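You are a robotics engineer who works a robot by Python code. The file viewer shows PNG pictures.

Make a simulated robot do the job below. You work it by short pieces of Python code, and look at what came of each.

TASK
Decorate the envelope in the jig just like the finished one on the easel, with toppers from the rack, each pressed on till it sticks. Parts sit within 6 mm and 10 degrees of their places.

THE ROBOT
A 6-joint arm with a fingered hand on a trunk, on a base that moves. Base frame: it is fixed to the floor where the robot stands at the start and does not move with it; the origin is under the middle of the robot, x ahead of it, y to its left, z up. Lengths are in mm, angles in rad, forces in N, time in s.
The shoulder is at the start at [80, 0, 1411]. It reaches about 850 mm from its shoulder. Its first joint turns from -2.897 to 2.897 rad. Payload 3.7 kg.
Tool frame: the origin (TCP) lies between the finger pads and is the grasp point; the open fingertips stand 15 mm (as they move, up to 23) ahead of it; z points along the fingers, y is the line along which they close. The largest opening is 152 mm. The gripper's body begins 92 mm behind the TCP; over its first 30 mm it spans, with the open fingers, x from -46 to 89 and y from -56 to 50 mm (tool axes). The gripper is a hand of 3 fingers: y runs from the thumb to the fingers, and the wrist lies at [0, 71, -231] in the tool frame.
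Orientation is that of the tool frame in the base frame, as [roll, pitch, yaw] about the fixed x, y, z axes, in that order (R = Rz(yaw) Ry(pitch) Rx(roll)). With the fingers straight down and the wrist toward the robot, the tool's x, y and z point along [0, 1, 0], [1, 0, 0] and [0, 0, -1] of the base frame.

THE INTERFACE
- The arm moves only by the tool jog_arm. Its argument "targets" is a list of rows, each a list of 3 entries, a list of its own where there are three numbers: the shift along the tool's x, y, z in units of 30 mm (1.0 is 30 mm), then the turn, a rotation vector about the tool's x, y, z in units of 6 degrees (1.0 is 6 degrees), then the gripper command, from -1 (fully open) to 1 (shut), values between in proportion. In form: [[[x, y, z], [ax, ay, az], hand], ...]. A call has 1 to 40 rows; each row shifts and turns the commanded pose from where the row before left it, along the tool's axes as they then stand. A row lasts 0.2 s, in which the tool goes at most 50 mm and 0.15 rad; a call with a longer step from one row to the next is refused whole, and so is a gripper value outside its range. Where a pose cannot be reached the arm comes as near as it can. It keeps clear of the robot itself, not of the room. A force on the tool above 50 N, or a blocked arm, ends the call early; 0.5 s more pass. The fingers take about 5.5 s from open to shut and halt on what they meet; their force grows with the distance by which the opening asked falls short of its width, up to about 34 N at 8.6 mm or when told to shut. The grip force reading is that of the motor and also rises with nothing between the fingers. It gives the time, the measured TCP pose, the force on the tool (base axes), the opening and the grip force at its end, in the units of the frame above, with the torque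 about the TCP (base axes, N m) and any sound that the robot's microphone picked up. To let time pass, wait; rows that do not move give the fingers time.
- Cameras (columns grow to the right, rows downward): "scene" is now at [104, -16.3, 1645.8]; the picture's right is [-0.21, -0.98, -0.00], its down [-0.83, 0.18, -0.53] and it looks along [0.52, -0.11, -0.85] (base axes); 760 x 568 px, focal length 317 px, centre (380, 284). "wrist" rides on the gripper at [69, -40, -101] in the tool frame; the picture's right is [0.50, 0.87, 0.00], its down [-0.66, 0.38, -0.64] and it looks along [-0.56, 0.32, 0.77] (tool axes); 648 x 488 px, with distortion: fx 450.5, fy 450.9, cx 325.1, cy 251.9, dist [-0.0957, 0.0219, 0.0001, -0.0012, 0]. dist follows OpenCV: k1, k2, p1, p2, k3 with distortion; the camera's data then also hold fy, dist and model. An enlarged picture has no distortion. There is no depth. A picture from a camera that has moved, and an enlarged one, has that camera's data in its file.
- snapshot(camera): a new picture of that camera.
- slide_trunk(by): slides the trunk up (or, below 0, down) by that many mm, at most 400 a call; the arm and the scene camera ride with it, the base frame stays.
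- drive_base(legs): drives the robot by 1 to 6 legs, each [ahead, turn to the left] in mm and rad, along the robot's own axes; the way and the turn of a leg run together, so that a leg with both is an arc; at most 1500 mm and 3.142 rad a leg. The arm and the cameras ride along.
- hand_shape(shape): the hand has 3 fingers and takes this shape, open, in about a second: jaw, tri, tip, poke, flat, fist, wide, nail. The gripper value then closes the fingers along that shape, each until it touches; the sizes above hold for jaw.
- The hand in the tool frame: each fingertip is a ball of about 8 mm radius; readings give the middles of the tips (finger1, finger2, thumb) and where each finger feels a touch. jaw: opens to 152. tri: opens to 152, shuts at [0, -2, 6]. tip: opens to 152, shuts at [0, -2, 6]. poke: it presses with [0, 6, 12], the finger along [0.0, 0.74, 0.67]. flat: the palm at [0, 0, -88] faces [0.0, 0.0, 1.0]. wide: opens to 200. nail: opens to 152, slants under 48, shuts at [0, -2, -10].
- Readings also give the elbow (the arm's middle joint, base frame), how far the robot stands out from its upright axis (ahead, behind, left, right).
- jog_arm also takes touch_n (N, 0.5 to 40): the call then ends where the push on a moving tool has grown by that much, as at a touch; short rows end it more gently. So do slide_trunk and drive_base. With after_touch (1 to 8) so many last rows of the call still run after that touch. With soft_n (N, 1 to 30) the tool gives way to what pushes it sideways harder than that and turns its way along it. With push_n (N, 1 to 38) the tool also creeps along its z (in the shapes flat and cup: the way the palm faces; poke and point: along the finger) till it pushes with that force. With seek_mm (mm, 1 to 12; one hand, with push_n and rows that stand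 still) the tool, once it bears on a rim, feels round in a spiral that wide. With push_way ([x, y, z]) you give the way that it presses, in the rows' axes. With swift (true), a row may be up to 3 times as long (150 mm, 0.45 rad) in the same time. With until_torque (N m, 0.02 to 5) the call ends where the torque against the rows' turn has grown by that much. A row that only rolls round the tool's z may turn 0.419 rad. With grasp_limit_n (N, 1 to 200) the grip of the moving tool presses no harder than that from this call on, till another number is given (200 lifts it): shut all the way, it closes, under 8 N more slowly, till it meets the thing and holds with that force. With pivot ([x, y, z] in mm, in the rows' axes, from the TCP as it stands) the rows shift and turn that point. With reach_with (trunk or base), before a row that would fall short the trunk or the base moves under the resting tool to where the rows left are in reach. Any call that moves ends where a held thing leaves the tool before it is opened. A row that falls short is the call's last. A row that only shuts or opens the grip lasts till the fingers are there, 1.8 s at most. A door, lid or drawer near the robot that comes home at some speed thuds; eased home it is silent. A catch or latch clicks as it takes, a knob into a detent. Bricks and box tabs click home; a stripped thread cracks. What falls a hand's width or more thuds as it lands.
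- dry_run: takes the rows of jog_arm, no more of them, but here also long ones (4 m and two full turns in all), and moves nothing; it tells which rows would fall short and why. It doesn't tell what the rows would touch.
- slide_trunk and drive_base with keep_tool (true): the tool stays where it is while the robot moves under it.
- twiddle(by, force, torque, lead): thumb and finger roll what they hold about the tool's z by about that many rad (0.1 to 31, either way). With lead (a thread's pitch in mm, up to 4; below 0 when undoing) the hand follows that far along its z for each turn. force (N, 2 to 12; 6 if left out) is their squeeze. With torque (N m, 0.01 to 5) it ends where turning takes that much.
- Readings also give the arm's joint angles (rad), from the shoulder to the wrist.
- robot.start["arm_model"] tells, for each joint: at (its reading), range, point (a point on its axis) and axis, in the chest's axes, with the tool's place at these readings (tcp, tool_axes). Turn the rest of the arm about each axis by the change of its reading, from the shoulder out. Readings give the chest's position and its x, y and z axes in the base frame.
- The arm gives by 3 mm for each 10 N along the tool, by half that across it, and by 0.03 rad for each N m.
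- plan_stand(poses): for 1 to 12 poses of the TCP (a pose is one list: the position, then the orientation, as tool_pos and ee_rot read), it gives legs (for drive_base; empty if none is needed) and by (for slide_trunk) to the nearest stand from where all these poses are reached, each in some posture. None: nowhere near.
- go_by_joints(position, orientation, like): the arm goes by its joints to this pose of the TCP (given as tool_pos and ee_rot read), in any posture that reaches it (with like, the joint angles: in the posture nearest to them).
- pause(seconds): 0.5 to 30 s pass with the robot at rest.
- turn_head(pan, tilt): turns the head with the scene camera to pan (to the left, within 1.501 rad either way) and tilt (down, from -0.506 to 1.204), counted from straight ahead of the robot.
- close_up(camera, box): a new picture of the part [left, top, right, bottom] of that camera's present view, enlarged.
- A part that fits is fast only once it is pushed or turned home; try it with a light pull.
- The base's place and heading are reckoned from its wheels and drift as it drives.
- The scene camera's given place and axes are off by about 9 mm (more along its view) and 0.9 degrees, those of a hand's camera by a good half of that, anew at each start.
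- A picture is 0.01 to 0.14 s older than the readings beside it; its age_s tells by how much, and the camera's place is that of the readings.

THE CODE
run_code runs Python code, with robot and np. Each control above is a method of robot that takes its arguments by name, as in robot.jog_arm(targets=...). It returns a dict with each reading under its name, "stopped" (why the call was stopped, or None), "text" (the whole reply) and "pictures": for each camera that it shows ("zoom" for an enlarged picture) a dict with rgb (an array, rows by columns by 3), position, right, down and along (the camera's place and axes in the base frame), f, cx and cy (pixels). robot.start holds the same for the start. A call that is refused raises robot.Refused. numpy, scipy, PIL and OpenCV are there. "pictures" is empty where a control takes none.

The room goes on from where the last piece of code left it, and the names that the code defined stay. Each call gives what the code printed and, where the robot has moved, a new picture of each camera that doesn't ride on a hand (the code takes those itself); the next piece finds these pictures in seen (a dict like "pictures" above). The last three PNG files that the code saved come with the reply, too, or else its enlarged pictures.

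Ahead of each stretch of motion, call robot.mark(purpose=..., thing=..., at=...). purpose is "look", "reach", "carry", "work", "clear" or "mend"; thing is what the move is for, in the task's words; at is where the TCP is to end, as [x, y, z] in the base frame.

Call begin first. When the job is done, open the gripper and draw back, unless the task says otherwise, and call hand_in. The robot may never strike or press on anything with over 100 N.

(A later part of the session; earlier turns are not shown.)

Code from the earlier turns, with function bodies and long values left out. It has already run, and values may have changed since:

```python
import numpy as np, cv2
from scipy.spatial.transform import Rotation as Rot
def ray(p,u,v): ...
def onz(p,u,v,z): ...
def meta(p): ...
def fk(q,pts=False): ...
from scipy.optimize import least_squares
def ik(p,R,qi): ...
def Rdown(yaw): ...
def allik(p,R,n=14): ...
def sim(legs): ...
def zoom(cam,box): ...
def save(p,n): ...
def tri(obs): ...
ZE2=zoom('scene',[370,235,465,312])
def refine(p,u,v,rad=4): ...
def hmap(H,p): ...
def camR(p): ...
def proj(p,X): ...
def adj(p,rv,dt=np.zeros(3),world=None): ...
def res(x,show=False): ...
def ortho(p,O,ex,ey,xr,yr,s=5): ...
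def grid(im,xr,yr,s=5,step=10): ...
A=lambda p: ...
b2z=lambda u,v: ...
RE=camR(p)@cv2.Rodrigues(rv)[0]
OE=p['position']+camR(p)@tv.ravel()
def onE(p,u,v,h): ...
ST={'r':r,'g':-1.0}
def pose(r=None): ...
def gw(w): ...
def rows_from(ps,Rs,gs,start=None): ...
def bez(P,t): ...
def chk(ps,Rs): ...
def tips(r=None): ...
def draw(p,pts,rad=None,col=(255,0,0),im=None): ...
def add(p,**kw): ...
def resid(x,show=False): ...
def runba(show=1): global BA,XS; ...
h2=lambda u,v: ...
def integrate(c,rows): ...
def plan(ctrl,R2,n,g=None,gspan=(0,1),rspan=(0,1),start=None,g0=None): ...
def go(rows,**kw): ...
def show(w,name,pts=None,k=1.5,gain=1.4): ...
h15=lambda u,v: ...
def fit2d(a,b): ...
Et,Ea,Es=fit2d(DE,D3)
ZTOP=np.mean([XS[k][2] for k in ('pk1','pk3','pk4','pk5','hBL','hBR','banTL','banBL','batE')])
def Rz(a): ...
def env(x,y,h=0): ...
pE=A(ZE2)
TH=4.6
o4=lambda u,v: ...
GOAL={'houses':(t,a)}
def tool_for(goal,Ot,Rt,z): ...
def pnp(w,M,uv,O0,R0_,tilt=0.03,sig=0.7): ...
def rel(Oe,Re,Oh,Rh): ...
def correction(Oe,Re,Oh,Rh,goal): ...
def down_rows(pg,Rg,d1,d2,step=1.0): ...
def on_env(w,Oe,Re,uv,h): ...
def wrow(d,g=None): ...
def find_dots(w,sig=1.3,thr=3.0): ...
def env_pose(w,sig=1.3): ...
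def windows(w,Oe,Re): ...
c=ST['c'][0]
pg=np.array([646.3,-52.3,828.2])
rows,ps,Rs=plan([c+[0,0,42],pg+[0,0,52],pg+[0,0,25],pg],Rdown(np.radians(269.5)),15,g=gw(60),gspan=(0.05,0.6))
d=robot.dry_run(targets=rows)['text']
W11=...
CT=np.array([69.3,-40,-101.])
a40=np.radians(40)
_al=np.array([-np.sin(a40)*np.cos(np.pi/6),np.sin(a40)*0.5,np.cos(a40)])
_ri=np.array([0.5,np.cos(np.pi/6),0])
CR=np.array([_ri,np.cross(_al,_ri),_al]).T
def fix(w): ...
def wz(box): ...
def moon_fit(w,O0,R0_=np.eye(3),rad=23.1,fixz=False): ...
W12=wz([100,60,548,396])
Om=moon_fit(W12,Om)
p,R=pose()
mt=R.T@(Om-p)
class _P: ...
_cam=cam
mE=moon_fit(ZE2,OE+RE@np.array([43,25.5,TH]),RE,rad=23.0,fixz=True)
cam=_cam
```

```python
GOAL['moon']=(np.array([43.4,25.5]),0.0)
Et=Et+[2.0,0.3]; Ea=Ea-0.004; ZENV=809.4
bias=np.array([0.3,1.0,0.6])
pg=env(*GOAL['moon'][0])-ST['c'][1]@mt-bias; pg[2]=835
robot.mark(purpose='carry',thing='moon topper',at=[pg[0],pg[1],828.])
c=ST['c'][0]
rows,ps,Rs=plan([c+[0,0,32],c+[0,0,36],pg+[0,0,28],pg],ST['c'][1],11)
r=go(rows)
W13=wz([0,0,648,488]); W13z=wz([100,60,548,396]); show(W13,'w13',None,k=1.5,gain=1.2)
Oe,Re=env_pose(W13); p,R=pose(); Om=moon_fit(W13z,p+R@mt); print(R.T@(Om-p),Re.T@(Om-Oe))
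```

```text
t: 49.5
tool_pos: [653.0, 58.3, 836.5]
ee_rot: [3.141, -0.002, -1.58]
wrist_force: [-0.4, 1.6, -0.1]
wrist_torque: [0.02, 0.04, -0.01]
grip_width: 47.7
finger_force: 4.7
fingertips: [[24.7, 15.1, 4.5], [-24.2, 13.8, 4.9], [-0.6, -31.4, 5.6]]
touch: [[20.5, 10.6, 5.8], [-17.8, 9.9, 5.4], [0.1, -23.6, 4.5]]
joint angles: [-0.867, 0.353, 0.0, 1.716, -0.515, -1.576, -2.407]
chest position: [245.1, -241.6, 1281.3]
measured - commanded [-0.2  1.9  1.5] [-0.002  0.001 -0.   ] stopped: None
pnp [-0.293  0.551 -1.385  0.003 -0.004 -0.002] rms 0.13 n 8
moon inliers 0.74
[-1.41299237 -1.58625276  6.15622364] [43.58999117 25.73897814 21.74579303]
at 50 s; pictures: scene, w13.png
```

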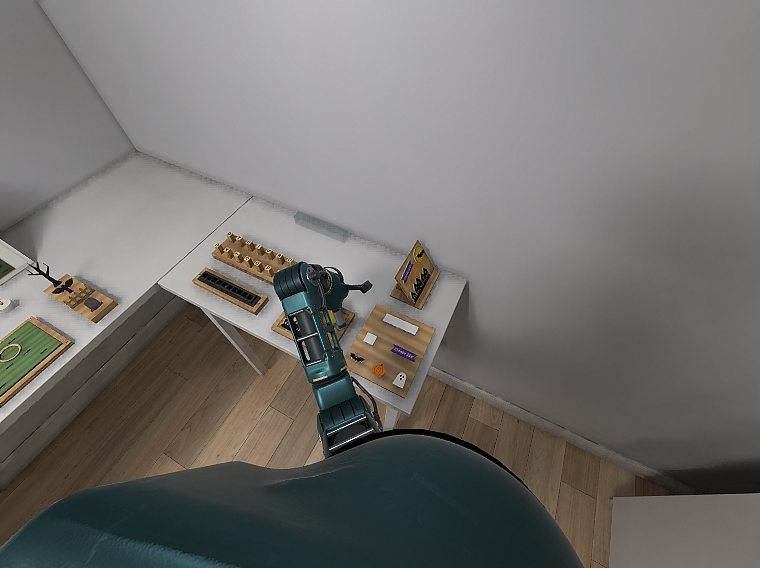

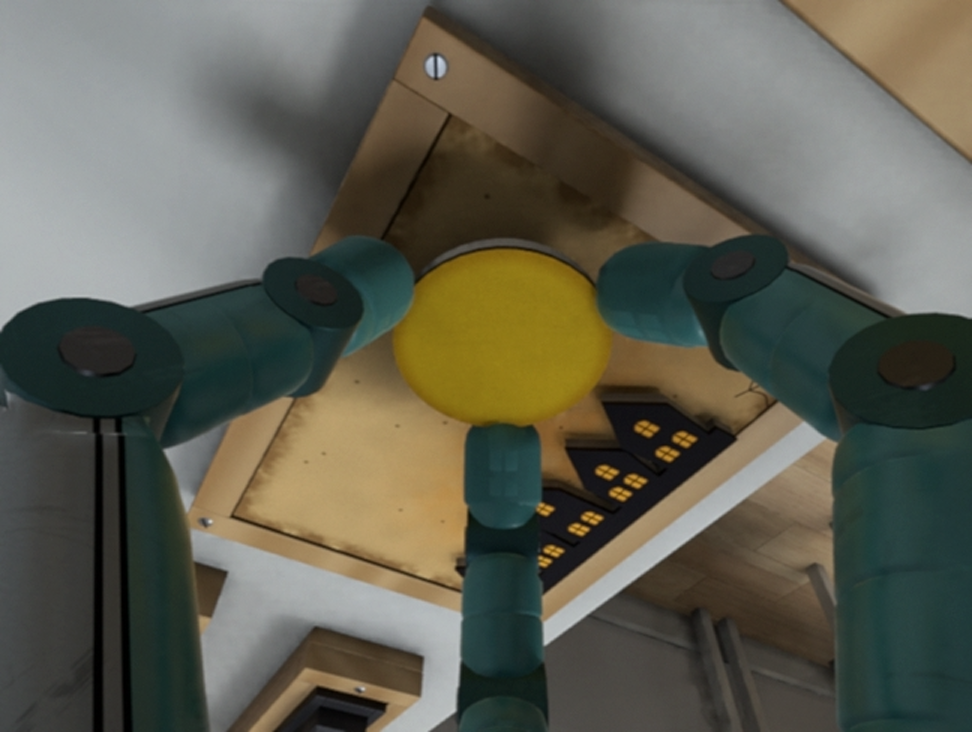

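```python
rows,ps,Rs=plan([ST['c'][0]+[0,0,-9.8]],ST['c'][1],4)
r=go(rows)
robot.mark(purpose='clear',thing='moon topper',at=pose()[0].tolist())
r=go([wrow([0,0,0],gw(w_)) for w_ in (48,52,56,56)])
W14=wz([0,0,648,488]); W14z=wz([100,60,548,396]); show(W14,'w14',None,k=1.5,gain=1.2)
Oe,Re=env_pose(W14); Om=moon_fit(W14z,Oe+Re@np.array([43.4,25.5,TH]),Re,fixz=True); me_=Re.T@(Om-Oe); print(me_,Re.T@(pose()[0]-Oe))
```

```text
t: 50.6
tool_pos: [653.0, 58.7, 827.2]
ee_rot: [3.141, -0.001, -1.58]
wrist_force: [0.2, 0.1, -0.2]
wrist_torque: [-0.04, -0.03, 0.0]
grip_width: 47.7
finger_force: 5.0
fingertips: [[24.7, 15.1, 4.5], [-24.2, 13.8, 4.9], [-0.6, -31.4, 5.6]]
touch: [[20.3, 10.8, 5.7], [-18.7, 10.7, 5.0], [-0.1, -26.3, 7.1]]
joint angles: [-0.869, 0.342, 0.0, 1.696, -0.515, -1.546, -2.391]
chest position: [245.1, -241.7, 1281.3]
measured - commanded [-0.2  2.3  2. ] [-0.001  0.001 -0.   ] stopped: None
t: 52.0
tool_pos: [652.9, 58.8, 827.1]
ee_rot: [-3.14, -0.001, -1.58]
wrist_force: [0.2, -0.1, 0.3]
mean force: [-0.11, 0.06, 1.08]
wrist_torque: [0.0, -0.02, 0.01]
grip_width: 55.7
finger_force: 0.1
fingertips: [[27.6, 15.7, 6.0], [-27.6, 16.1, 4.9], [0.2, -36.5, 5.1]]
touch: [-, -, [-0.7, -39.3, 15.0]]
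joint angles: [-0.869, 0.34, 0.0, 1.695, -0.515, -1.546, -2.391]
chest position: [245.0, -241.7, 1281.3]
measured - commanded [-0.3  2.4  1.9] [-0.001 -0.002 -0.   ] stopped: None
pnp [ 0.144  1.161 -0.81   0.002 -0.007 -0.002] rms 0.17 n 9
moon inliers 0.95
[42.8851152  24.56595671  4.60016949] [45.11182876 23.6720539  17.85753667]
at 52 s; pictures: scene, w14.png
```

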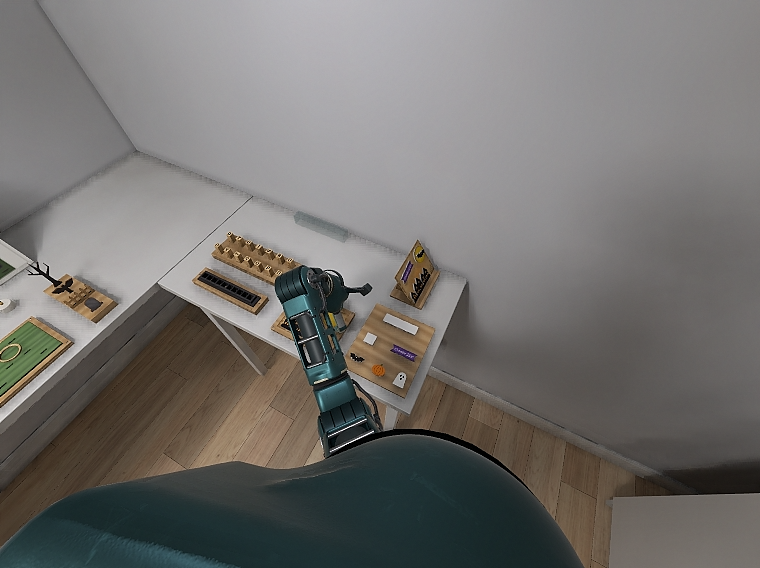

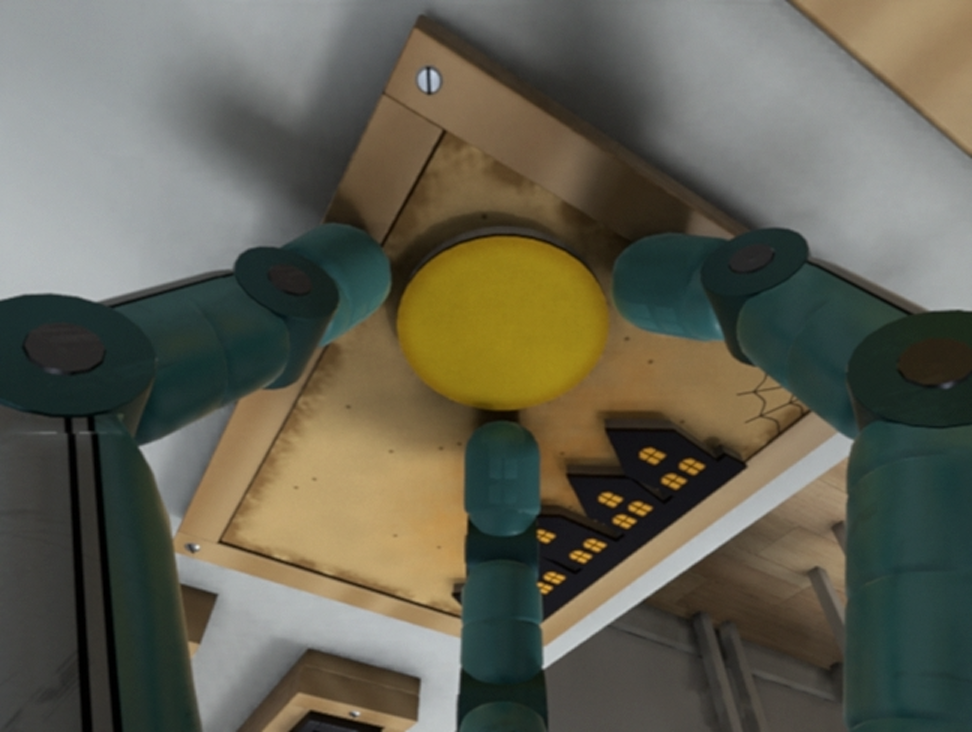

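```python
ST['c']=(ST['c'][0]+[-0.2,2.2,1.7],ST['c'][1])
c=ST['c'][0]; pp=Om.copy(); pp[2]=pose()[0][2]+4.5
robot.mark(purpose='work',thing='moon topper',at=pp.tolist())
rows,ps,Rs=plan([c+[0,0,19],pp+[0,0,7],pp],ST['c'][1],11,g=gw(18),gspan=(0.18,0.8))
r=go(rows)
cpre=ST['c']
r=go([wrow([0,0,0])]*15,push_n=18)
W15=wz([0,0,648,488]); show(W15,'w15',None,k=1.5,gain=1.2)
```

```text
t: 55.4
tool_pos: [653.7, 60.5, 831.4]
ee_rot: [3.141, -0.001, -1.58]
wrist_force: [0.8, 0.0, 0.5]
wrist_torque: [0.02, 0.02, 0.02]
grip_width: 17.4
finger_force: 0.0
fingertips: [[12.9, 6.9, 4.9], [-13.4, 8.4, 4.6], [-0.5, -15.5, 6.0]]
touch: [-, -, [0.3, -18.1, 15.1]]
joint angles: [-0.871, 0.353, 0.0, 1.696, -0.515, -1.559, -2.395]
chest position: [245.2, -241.7, 1281.3]
measured - commanded [-0.2 -0.6 -0.2] [-0.001  0.001 -0.   ] stopped: None
t: 58.9
tool_pos: [653.9, 60.7, 831.4]
ee_rot: [-3.137, 0.002, -1.578]
wrist_force: [-1.3, -1.7, 17.8]
mean force: [-1.48, -1.55, 16.99]
wrist_torque: [-0.1, -0.01, 0.03]
grip_width: 18.0
finger_force: 0.1
fingertips: [[14.6, 8.2, 6.6], [-14.3, 7.8, 5.9], [0.5, -17.0, 6.1]]
touch: [[13.7, 9.0, 15.7], [-12.0, 8.6, 15.0], [0.8, -19.8, 15.6]]
joint angles: [-0.871, 0.354, 0.0, 1.689, -0.517, -1.548, -2.389]
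chest position: [240.8, -243.7, 1281.7]
measured - commanded [-0.  -0.4 -0.2] [ 0.002 -0.005  0.002] stopped: None
at 59 s; pictures: scene, w15.png
```

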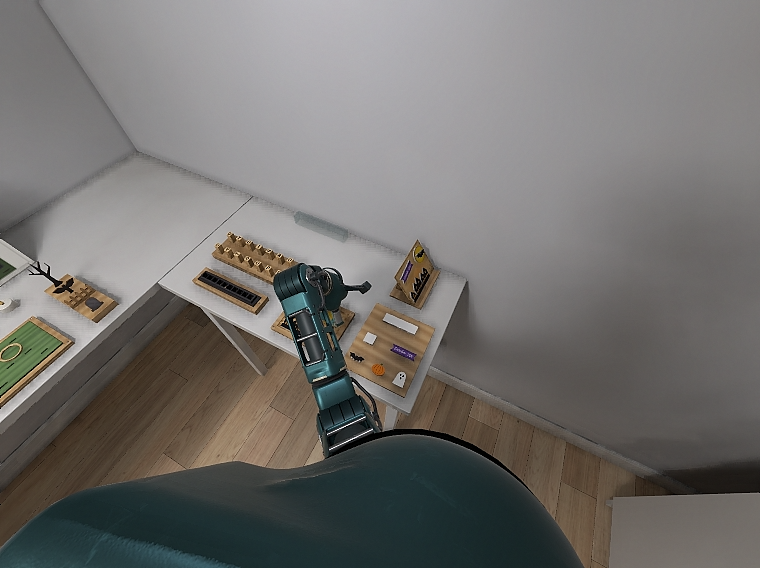

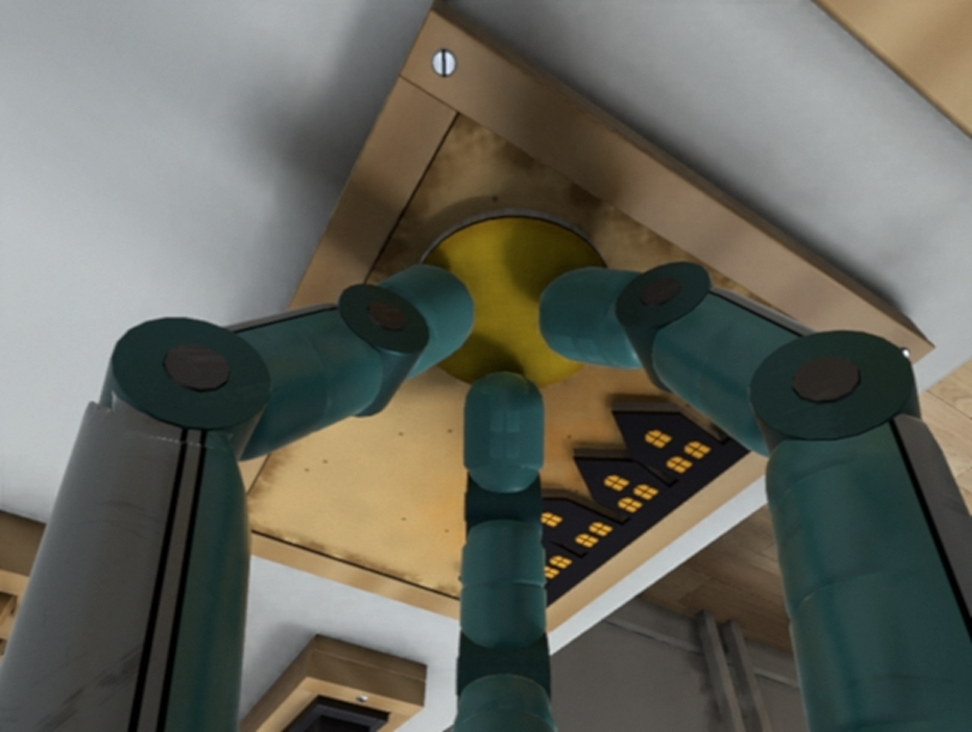

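```python
ST['c']=(cpre[0]-[0,0,9],cpre[1]); c=ST['c'][0]; pg=cpre[0]+[0,0,1.0]
rows,ps,Rs=plan([c+[0,0,20],pg+[0,0,7],pg],ST['c'][1],9,g=gw(54),gspan=(0.25,0.9))
r=go(rows)
dz=827.2-pose()[0][2]; ST['c']=(np.r_[ST['c'][0][:2],pose()[0][2]],ST['c'][1])
def moon_now():
    w=wz([0,0,648,488]); z_=wz([100,60,548,396]); Oe,Re=env_pose(w); Om=moon_fit(z_,Oe+Re@np.array([43.4,25.5,TH]),Re,fixz=True); print('MOON',(Re.T@(Om-Oe)).round(2),'tcp',(Re.T@(pose()[0]-Oe)).round(1)); return w
moon_now()
r=go([wrow([0,0,dz/2])]*2+[wrow([0,0,0],gw(36))]*3); Wa=moon_now()
r=go([wrow([0.8,0,0.5])]*3+[wrow([0,0,0])]*3); Wb=moon_now()
show(Wb,'wb',None,k=1.5,gain=1.2)
```

```text
t: 61.6
tool_pos: [654.0, 60.8, 831.6]
ee_rot: [3.141, -0.002, -1.579]
wrist_force: [0.0, 0.3, -0.3]
wrist_torque: [-0.02, 0.02, 0.0]
grip_width: 50.7
finger_force: 0.2
fingertips: [[29.9, 17.0, 6.9], [-29.9, 17.3, 6.6], [-0.4, -34.4, 7.2]]
joint angles: [-0.871, 0.354, 0.0, 1.695, -0.515, -1.559, -2.395]
chest position: [245.3, -240.9, 1281.2]
measured - commanded [ 0.1 -0.3 -1. ] [-0.002  0.001  0.001] stopped: None
pnp [ 0.089  0.698 -1.449  0.003 -0.005 -0.001] rms 0.15 n 9
moon inliers 0.87
MOON [42.85 24.57  4.6 ] tcp [42.6 24.8 23. ]
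t: 63.8
tool_pos: [652.2, 58.7, 829.7]
ee_rot: [-3.141, -0.003, -1.579]
wrist_force: [-0.1, -2.6, 3.0]
mean force: [-0.19, -1.48, 2.47]
wrist_torque: [-0.05, -0.02, -0.02]
grip_width: 37.0
finger_force: 2.3
fingertips: [[22.2, 12.8, 5.6], [-20.9, 11.5, 5.7], [-1.0, -22.6, 4.5]]
touch: [[21.4, 11.3, 13.2], [-17.9, 10.1, 12.3], [0.9, -22.4, 13.1]]
joint angles: [-0.871, 0.349, 0.0, 1.691, -0.517, -1.552, -2.391]
chest position: [245.0, -241.4, 1281.2]
measured - commanded [-1.7 -2.4  2.5] [-0.003 -0.001  0.001] stopped: None
pnp [-0.738  0.252 -0.348  0.001 -0.004  0.001] rms 0.12 n 7
moon inliers 0.44
MOON [42.96 24.53  4.6 ] tcp [44.4 23.7 20. ]
t: 65.2
tool_pos: [654.7, 60.2, 830.9]
ee_rot: [3.141, -0.003, -1.579]
wrist_force: [-0.9, 0.6, 2.1]
mean force: [-1.91, -0.89, 1.85]
wrist_torque: [-0.05, 0.06, -0.03]
grip_width: 34.5
finger_force: 0.0
fingertips: [[22.5, 12.9, 6.2], [-22.8, 12.3, 7.2], [-0.2, -26.4, 6.4]]
touch: [[22.2, 11.5, 13.9], -, -]
joint angles: [-0.866, 0.356, 0.0, 1.686, -0.513, -1.552, -2.395]
chest position: [244.8, -241.0, 1281.3]
stopped in row 6: the held thing left the tool; the commanded pose is now the measured one
measured - commanded [-1.6 -0.9  2.2] [-0.003  0.001  0.001] stopped: stopped in row 6: the held thing left the tool; the commanded pose is now the measured one
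pnp [-0.286  1.322 -0.526  0.002 -0.003  0.003] rms 0.12 n 8
moon inliers 0.52
MOON [42.87 24.54  4.6 ] tcp [44.  25.6 21.4]
at 65 s; pictures: scene, wb.png
```

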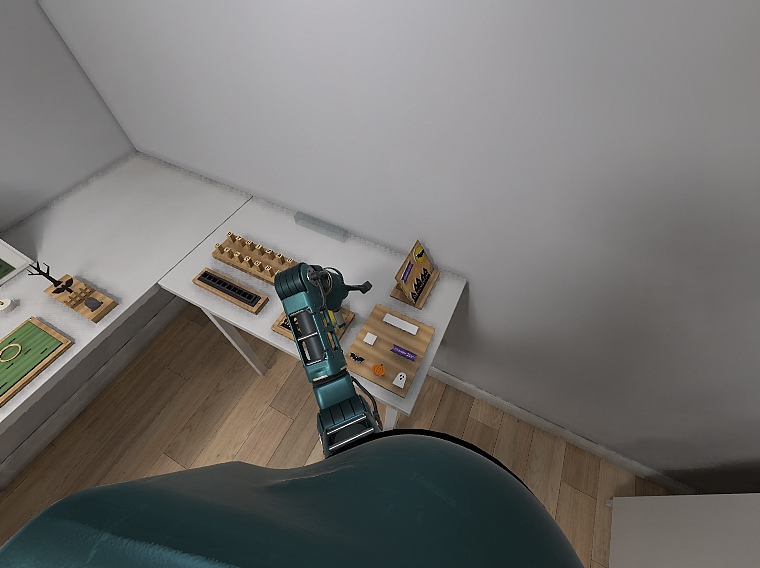

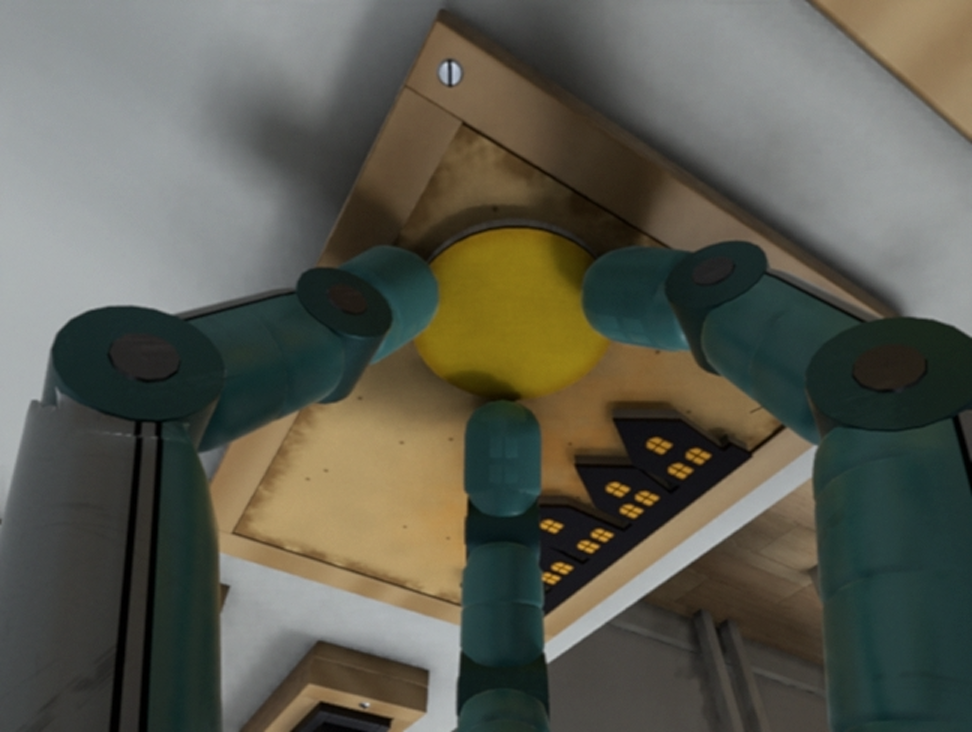

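```python
# bat outline from the rack view (middle panel) and from the model
bo=dict(eL=(772,747),eR=(788,747),wL=(622,713),wR=(941,714),b1=(662,784),b2=(724,809),tail=(780,825),b3=(836,809),b4=(901,785))
bw={k:np.array([680-v/8,-((u-560)/8+20),ZTOP]) for k,(u,v) in bo.items()}
BO=(bw['eL']+bw['eR'])/2; v=bw['b4']-bw['b1']; Ba=np.arctan2(v[1],v[0]); BM={k:Rz(-Ba)@(x-BO) for k,x in bw.items()}; BM['wR']=BM['wL']*[-1,1,1]
print(BO,np.degrees(Ba),{k:v.round(1).tolist() for k,v in BM.items()})
o8=lambda u,v: onE(pE,*proj(pE,OE+RE@np.array([u/10,60-v/10,8]))[0],2*TH)
be=dict(eL=(448,338),eR=(468,343),wR=(659,352),b1=(301,350),b2=(371,400),tail=(434,437),b3=(504,434),b4=(591,427))
t,a,s_=fit2d([BM[k] for k in be],[o8(*be[k]) for k in be]); print('bat',t,np.degrees(a),s_); GOAL['bat']=(t,a)
c=ST['c'][0]; pg=BO+Rz(Ba)@np.array([0,-4.6,0])+[0.8,0.4,0]; pg[2]=829
robot.mark(purpose='reach',thing='bat topper',at=pg.tolist())
rows,ps,Rs=plan([c+[0,0,34],pg+[0,0,44],pg+[0,0,24],pg],Rdown(Ba),13,g=gw(28),gspan=(0.2,0.6))
d=robot.dry_run(targets=rows)['text']; print(d)
if 'fall short: row' not in d:
    r=go(rows)
    W16=wz([190,110,490,336]); show(W16,'w16',np.array(list(bw.values())),k=2,gain=1.6)
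```

```text
[586.625      -47.5        819.53124147] -90.23972989608086 {'eL': [-1.0, -0.0, 0.0], 'eR': [1.0, 0.0, 0.0], 'wL': [-19.8, 4.2, 0.0], 'wR': [19.8, 4.2, 0.0], 'b1': [-14.7, -4.7, 0.0], 'b2': [-7.0, -7.8, 0.0], 'tail': [0.0, -9.7, 0.0], 'b3': [7.0, -7.7, 0.0], 'b4': [15.1, -4.7, 0.0]}
bat [44.39891613 26.92660038] -14.793853716551899 0.9993900431515669
every row is in reach
fingertips at the last pose, as now bent (base frame): [[571.0, -70.0, 823.0], [571.0, -24.0, 822.0], [610.0, -47.0, 822.0]]
t: 68.2
tool_pos: [584.0, -48.4, 827.4]
ee_rot: [3.141, -0.002, -1.579]
wrist_force: [1.0, 0.2, 0.2]
wrist_torque: [0.0, 0.01, -0.04]
grip_width: 27.7
finger_force: 0.1
fingertips: [[19.0, 11.1, 6.4], [-19.1, 10.2, 6.1], [-0.2, -22.0, 6.0]]
joint angles: [-0.808, 0.003, 0.0, 2.164, -0.485, -1.637, -2.499]
chest position: [245.3, -240.9, 1281.2]
measured - commanded [ 1.2 -1.3 -1.6] [-0.002  0.001 -0.004] stopped: None
at 68 s; pictures: scene, w16.png
```

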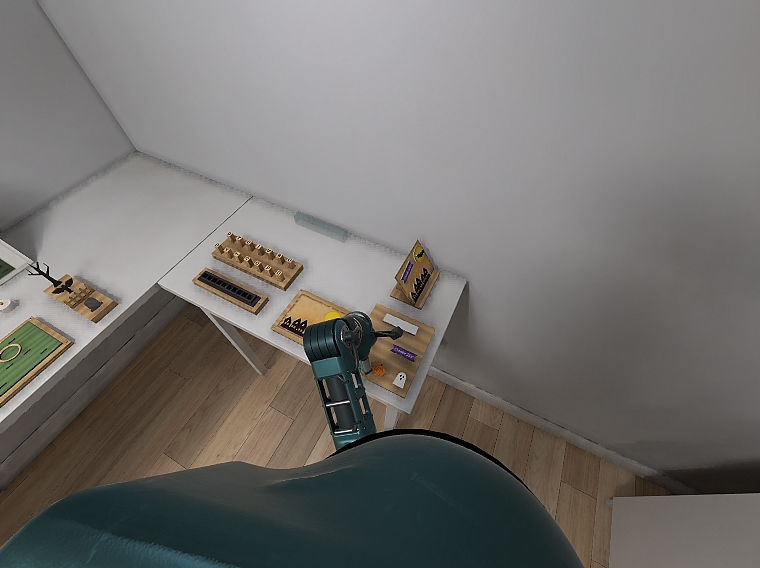

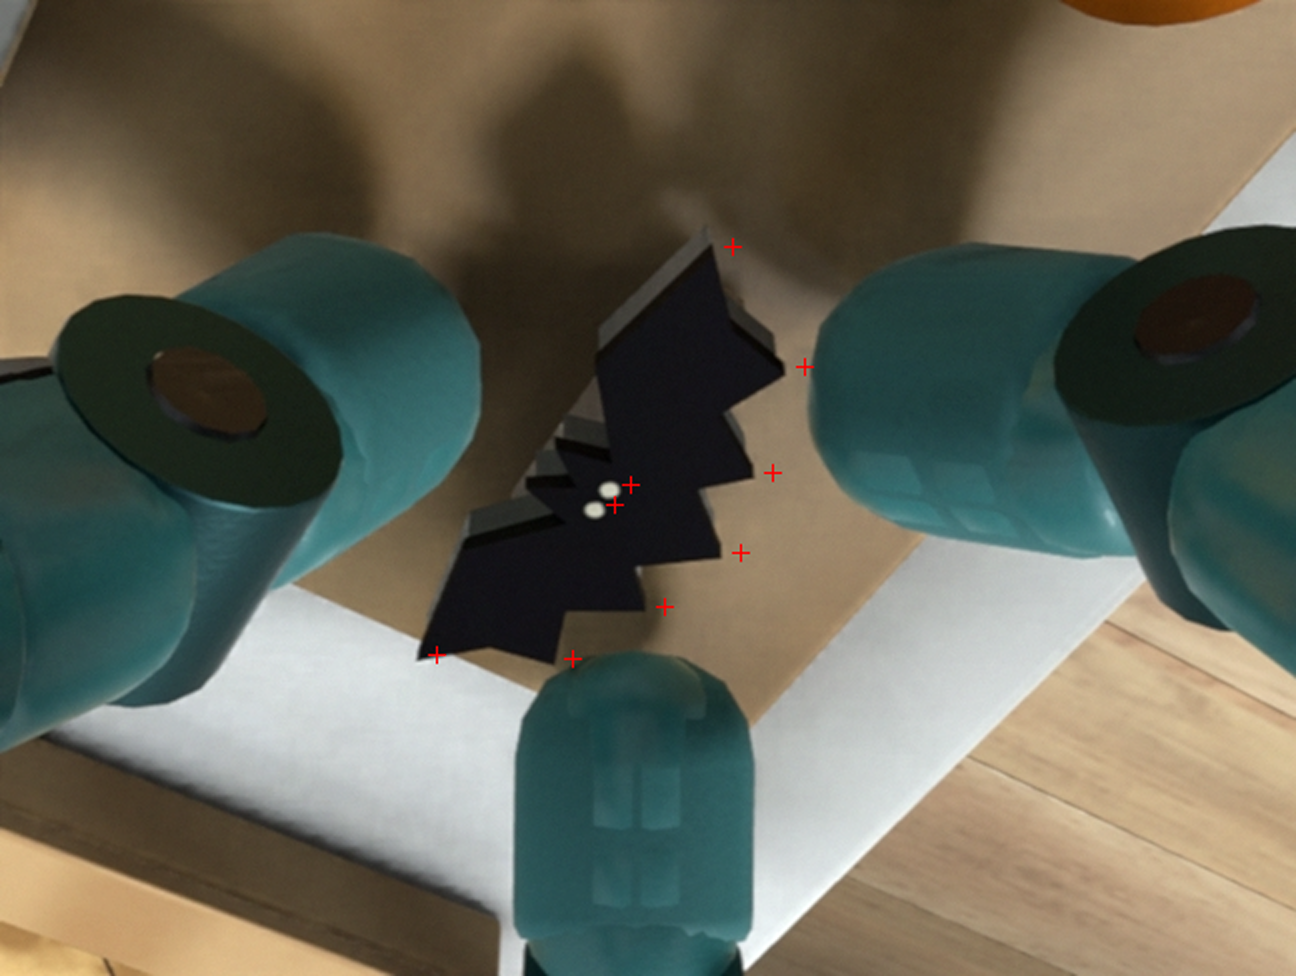

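```python
b16=dict(eL=(594,509),eR=(609,490),wL=(417,660),wR=(712,252),b1=(555,664),b2=(645,610),tail=(721,557),b3=(753,478),b4=(785,375))
Ob,Rb=pnp(W16,[BM[k] for k in b16],[h2(*v) for v in b16.values()],BO,Rz(Ba),tilt=0.003)
p,R=pose(); bt=R.T@(Ob-p); print(bt)
save(draw(cam(W16),tips(),8.5),'wt')
want=np.array([-0.5,-4.7,8.0]); d=R@(bt-want); print(d)
if np.linalg.norm(d)<3:
    r=go([wrow(d,gw(25)),wrow([0,0,0],gw(22))]+[wrow([0,0,0],gw(3))]*3,grasp_limit_n=4.5)
    W17=wz([190,110,490,336]); show(W17,'w17',None,k=2,gain=1.6)
```

```text
pnp [ 1.24   0.563  0.771 -0.     0.001 -0.004] rms 0.7 n 9
[-1.50879009 -3.8569346   7.09268273]
[-0.83420861  1.01748144  0.90579736]
t: 70.1
tool_pos: [584.3, -46.3, 829.0]
ee_rot: [3.141, -0.002, -1.579]
wrist_force: [-0.8, -0.3, -0.6]
mean force: [0.3, 0.1, -0.13]
wrist_torque: [0.01, 0.01, -0.02]
grip_width: 14.1
finger_force: 4.7
fingertips: [[13.2, 6.4, 6.3], [-12.3, 7.4, 5.8], [-0.1, -15.8, 7.0]]
touch: [[8.7, 2.6, 6.1], [-8.9, 2.1, 5.7], [-1.3, -10.6, 6.6]]
joint angles: [-0.812, 0.005, 0.0, 2.166, -0.489, -1.642, -2.498]
chest position: [245.3, -241.0, 1281.2]
measured - commanded [ 2.3 -0.2 -0.9] [-0.002  0.001 -0.004] stopped: None
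at 70 s; pictures: scene, wt.png, w17.png
```

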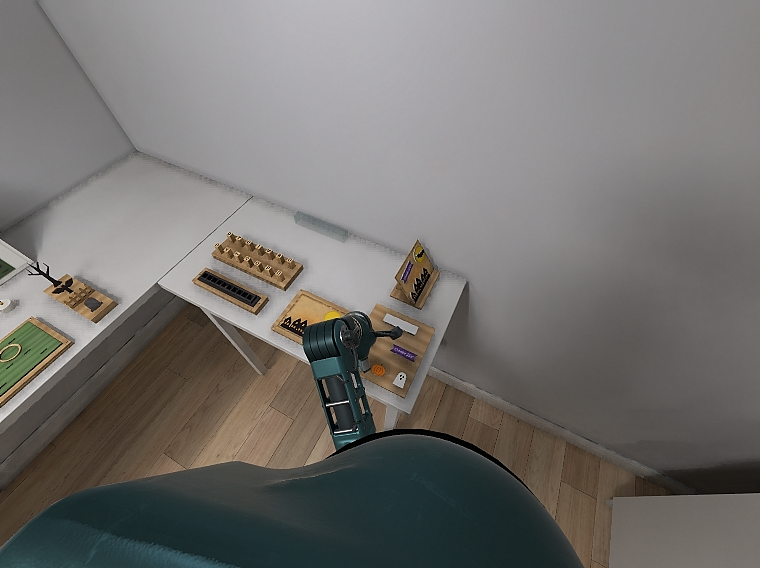

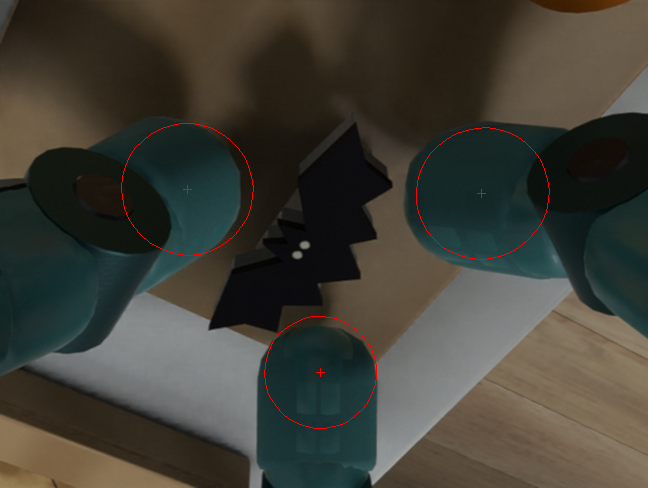

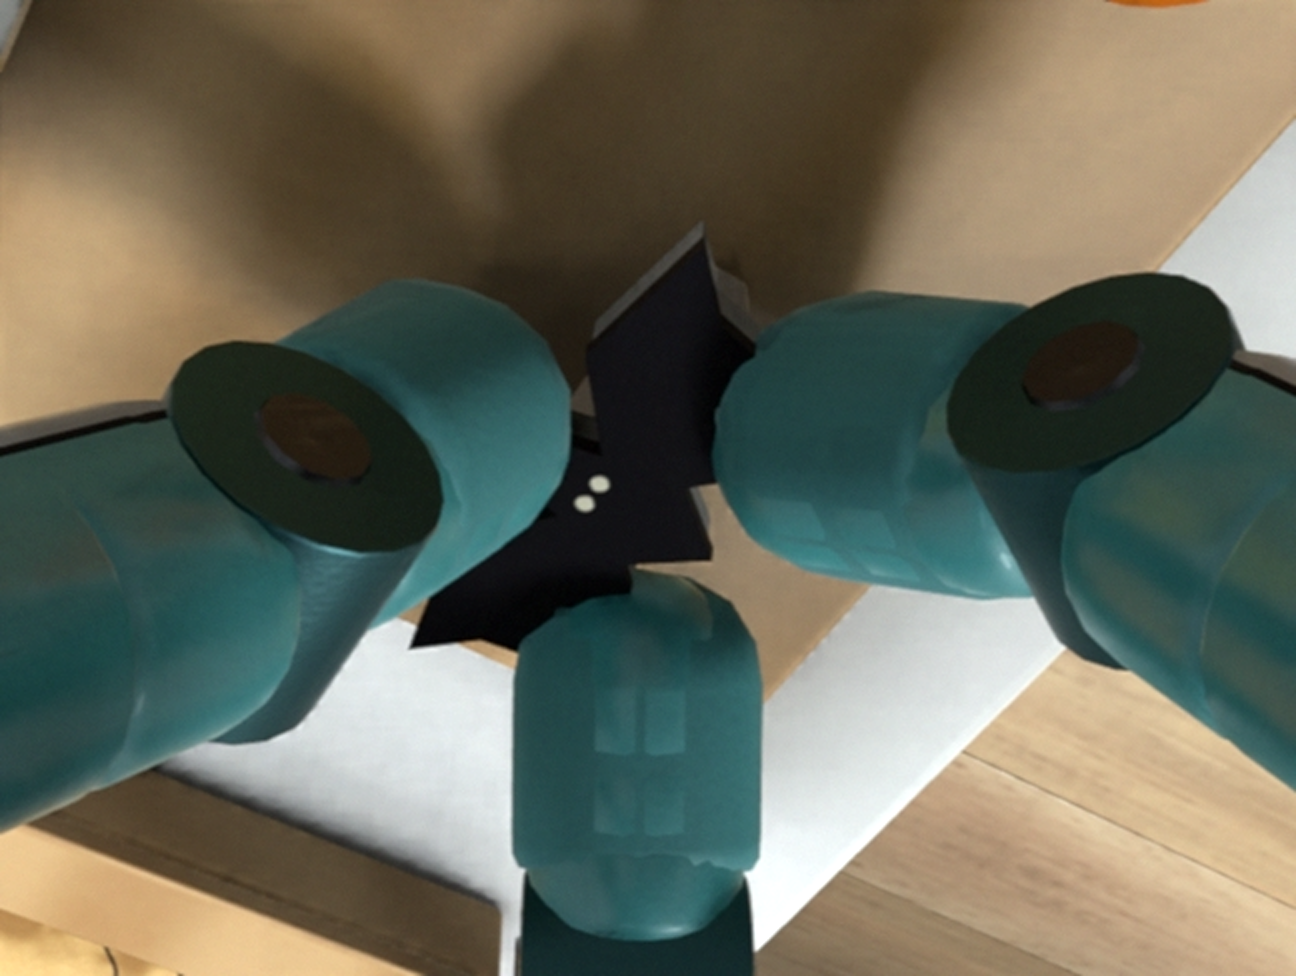

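```python
for k,uv in dict(nL=(635,566),nR=(698,489),pR=(597,360),qL=(487,648)).items():
    BM[k]=np.r_[on_env(W16,Ob,Rb,h2(*uv),0),0]
for k,uv in b16.items(): BM[k]=np.r_[on_env(W16,Ob,Rb,h2(*uv),0),0]
b17=dict(eL=(584,503),eR=(599,484),wL=(410,648),wR=(707,245),tail=(712,560),nL=(628,565),nR=(691,488),pR=(587,350),qL=(480,640))
Ob2,Rb2=pnp(W17,[BM[k] for k in b17],[h2(*v) for v in b17.values()],Ob,Rb,tilt=0.2)
p,R=pose(); Ot=R.T@(Ob2-p); Rt=R.T@Rb2; print(Ot,Rt.round(3))
ST['c']=(ST['c'][0]+[1.5,-0.6,-1.1],Rz(-0.004)@ST['c'][1])
gb=(GOAL['bat'][0]+[-0.25,-0.45],GOAL['bat'][1])
pg,Rg=tool_for(gb,Ot,Rt,840); c=ST['c'][0]
robot.mark(purpose='carry',thing='bat topper',at=[pg[0],pg[1],832.])
rows,ps,Rs=plan([c+[0,0,32],c+[0,0,40],pg+[0,0,26],pg],Rg,13,rspan=(0.15,0.95))
r=go(rows)
W18=wz([0,0,648,488]); W18z=wz([190,110,490,336]); show(W18,'w18',None,k=1.5,gain=1.2); show(W18z,'w18z',None,k=2,gain=1.6)
Oe,Re=env_pose(W18); p,R=pose(); t,a=rel(Oe,Re,p+R@Ot,R@Rt); print(t,np.degrees(a))
```

```text
pnp [ 1.25   1.615  2.176 -0.025  0.094 -0.002] rms 0.56 n 9
[-1.03007361 -4.81021095  6.51677338] [[ 1.     0.003 -0.024]
 [ 0.    -0.996 -0.094]
 [-0.024  0.094 -0.995]]
t: 71.1
tool_pos: [584.5, -44.9, 848.1]
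ee_rot: [-3.141, -0.003, -1.586]
wrist_force: [0.4, 0.0, 0.0]
wrist_torque: [0.0, 0.0, -0.01]
grip_width: 4.9
finger_force: 0.9
fingertips: [[8.7, 5.3, 6.1], [-7.9, 5.2, 6.2], [-0.4, -11.2, 5.4]]
joint angles: [-0.817, 0.044, 0.0, 2.204, -0.501, -1.712, -2.525]
chest position: [245.4, -240.9, 1281.2]
stopped in row 4: the held thing left the tool; the commanded pose is now the measured one
measured - commanded [ -66.5 -103.6    8.1] [-0.003 -0.     0.249] stopped: stopped in row 4: the held thing left the tool; the commanded pose is now the measured one
pnp [-0.701 -0.839  1.987 -0.003  0.002  0.   ] rms 0.12 n 4
[146.44344704 -38.70476251  29.04293775] -0.5455847739722757
at 71 s; pictures: scene, w18.png, w18z.png
```

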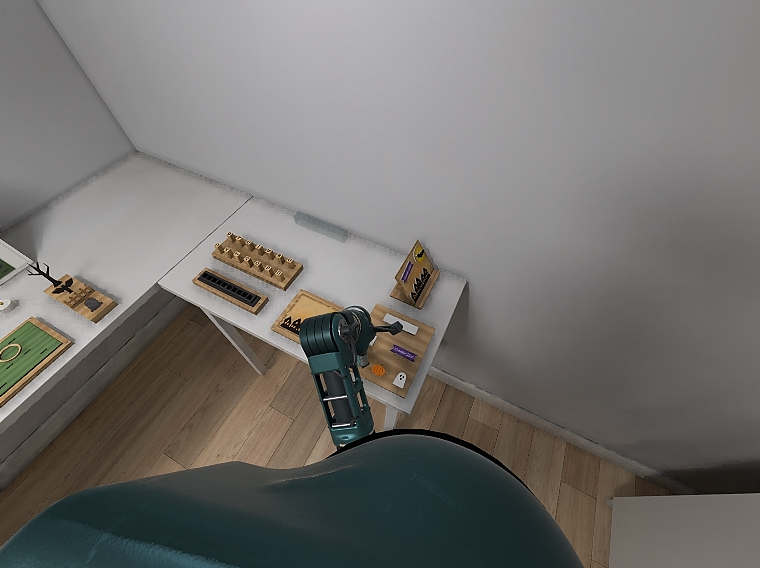

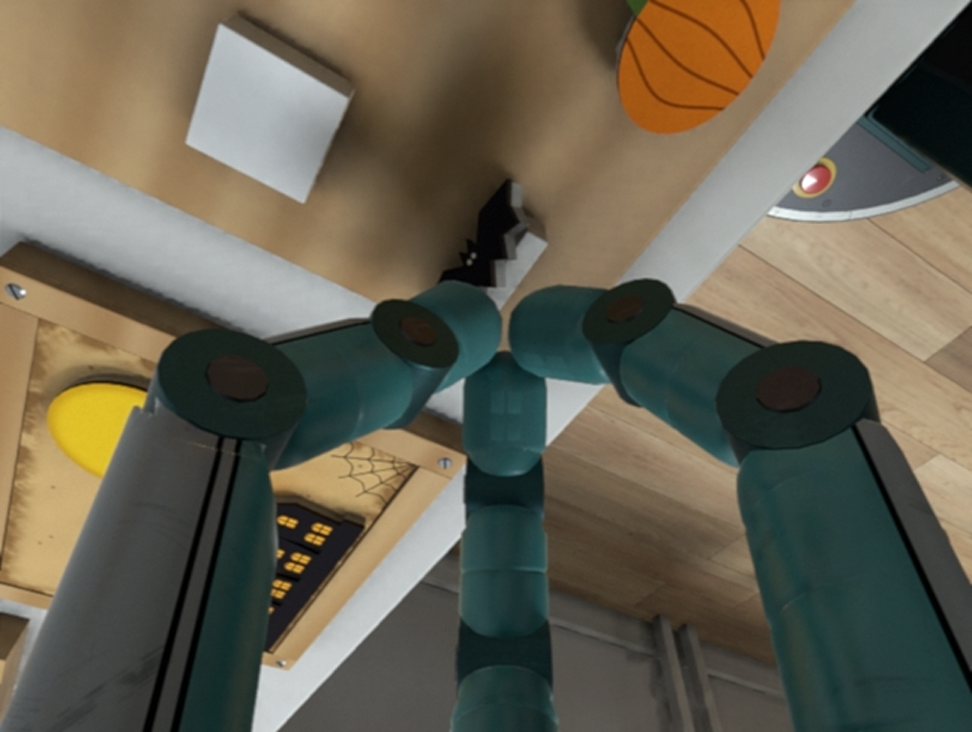

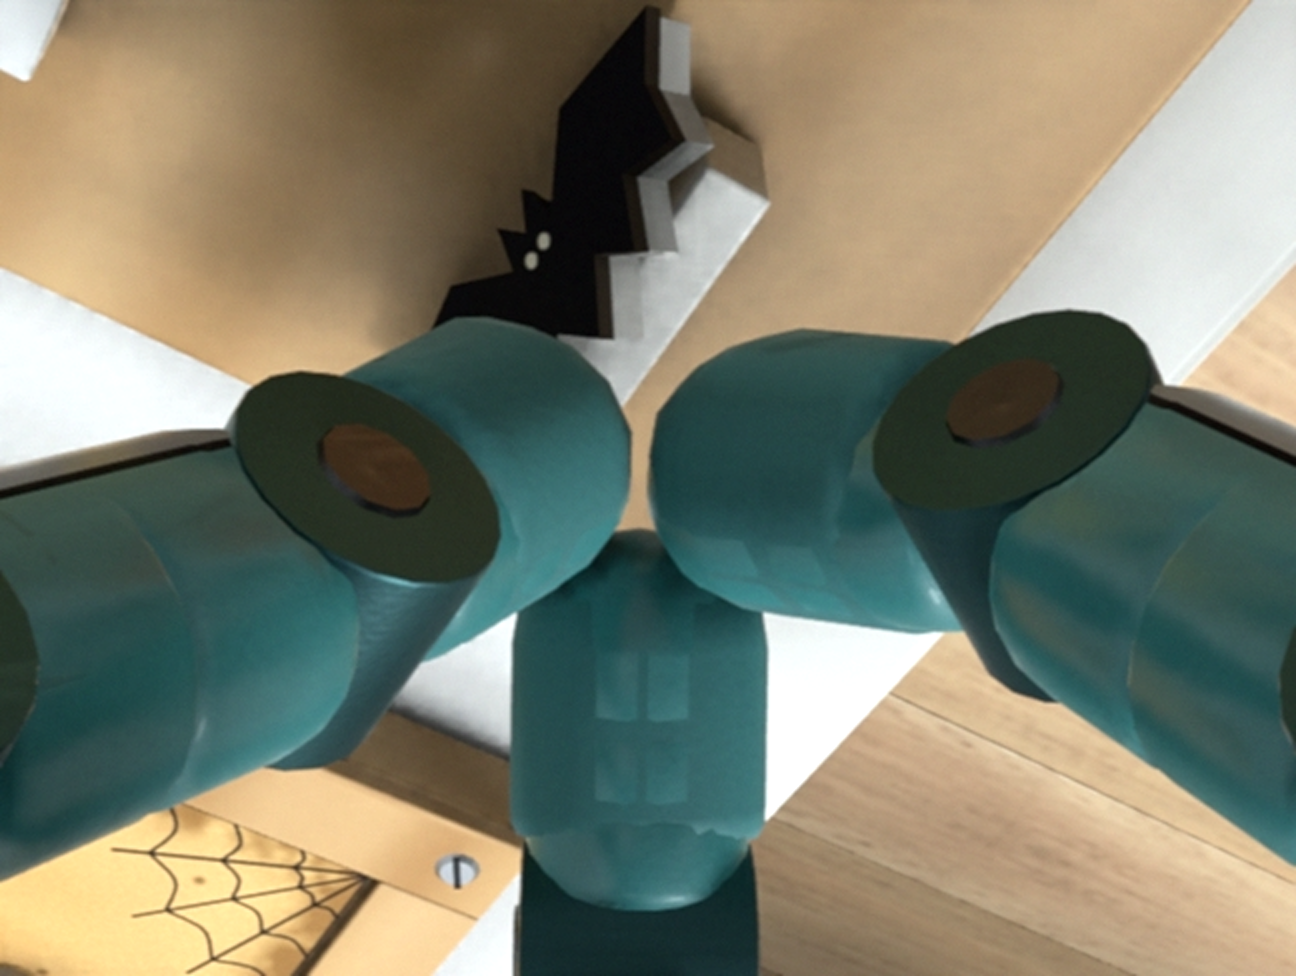

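```python
for k,uv in dict(earL=(526,488),earR=(556,447),pL=(462,553),mR=(723,413),mL=(566,611)).items():
    BM[k]=np.r_[on_env(W16,Ob,Rb,h2(*uv),0),0]
print({k:v.round(1).tolist() for k,v in BM.items()})
b18=dict(eL=(531,260),eR=(544,241),wR=(645,7),tail=(598,338),nR=(595,255),pR=(559,108),earL=(497,229),earR=(523,190),pL=(451,286),mR=(623,177),b3=(634,251),b4=(670,138))
Ob3,Rb3=pnp(W18z,[BM[k] for k in b18],[h2(*v) for v in b18.values()],Ob+[8,0,-5],Rot.from_rotvec([0,0.7,0]).as_matrix()@Rb,tilt=2)
print(Ob3,Rb3.round(3),np.degrees(np.arccos(Rb3[2,2])))
for k in ('earL','pL','pR','wL','wR','b1','b4','tail'): print(k,(Ob3+Rb3@BM[k]).round(1),(Ob3+Rb3@(BM[k]-[0,0,TH])).round(1))
c=cam(W18z)
print('post',[onz(c,*h2(*uv),815.5).round(1) for uv in ((770,204),(709,168),(620,405))],[onz(c,*h2(*uv),805.5).round(1) for uv in ((760,146),)])
c=cam(W18); print('moon post',[onz(c,*h15(*uv),815.5).round(1) for uv in ((221,23),(351,99),(304,202),(187,143))])
W18y=wz([270,90,410,230]); show(W18y,'w18y',None,k=2,gain=1.6)
```

```text
{'eL': [-1.0, 0.1, 0.0], 'eR': [0.9, 0.1, 0.0], 'wL': [-19.8, 4.1, 0.0], 'wR': [20.0, 4.2, 0.0], 'b1': [-14.7, -4.8, 0.0], 'b2': [-6.8, -7.7, 0.0], 'tail': [0.1, -9.7, 0.0], 'b3': [6.9, -7.7, 0.0], 'b4': [14.9, -4.9, 0.0], 'nL': [-3.8, -5.0, 0.0], 'nR': [4.2, -5.1, 0.0], 'pR': [9.5, 6.2, 0.0], 'qL': [-16.0, 0.2, 0.0], 'earL': [-1.9, 5.0, 0.0], 'earR': [2.1, 5.0, 0.0], 'pL': [-9.2, 6.1, 0.0], 'mR': [10.3, -3.1, 0.0], 'mL': [-9.9, -2.9, 0.0]}
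pnp [-1.048  2.728 -1.662  0.001  0.269  0.004] rms 0.69 n 12
[594.81689492 -44.20867186 813.64017023] [[-0.     0.565  0.825]
 [-1.    -0.004  0.002]
 [ 0.005 -0.825  0.565]] 55.580152900287544
earL [597.7 -42.4 809.5] [593.9 -42.4 806.9]
pL [598.3 -35.1 808.6] [594.5 -35.1 806. ]
pR [598.3 -53.7 808.5] [594.5 -53.7 805.9]
wL [597.1 -24.5 810.2] [593.3 -24.5 807.6]
wR [597.2 -64.2 810.3] [593.4 -64.2 807.7]
b1 [592.1 -29.4 817.6] [588.3 -29.5 815. ]
b4 [592.1 -59.1 817.7] [588.3 -59.1 815.1]
tail [589.3 -44.2 821.6] [585.5 -44.3 819. ]
post [array([582.1, -57.7, 815.5]), array([587.7, -57.9, 815.5]), array([582.6, -36.2, 815.5])] [array([582.2, -57.5, 805.5])]
moon post [array([659.7, -64.7, 815.5]), array([633.6, -64.3, 815.5]), array([634.4, -38.8, 815.5]), array([660. , -38.8, 815.5])]
at 71 s; pictures: w18y.png
```

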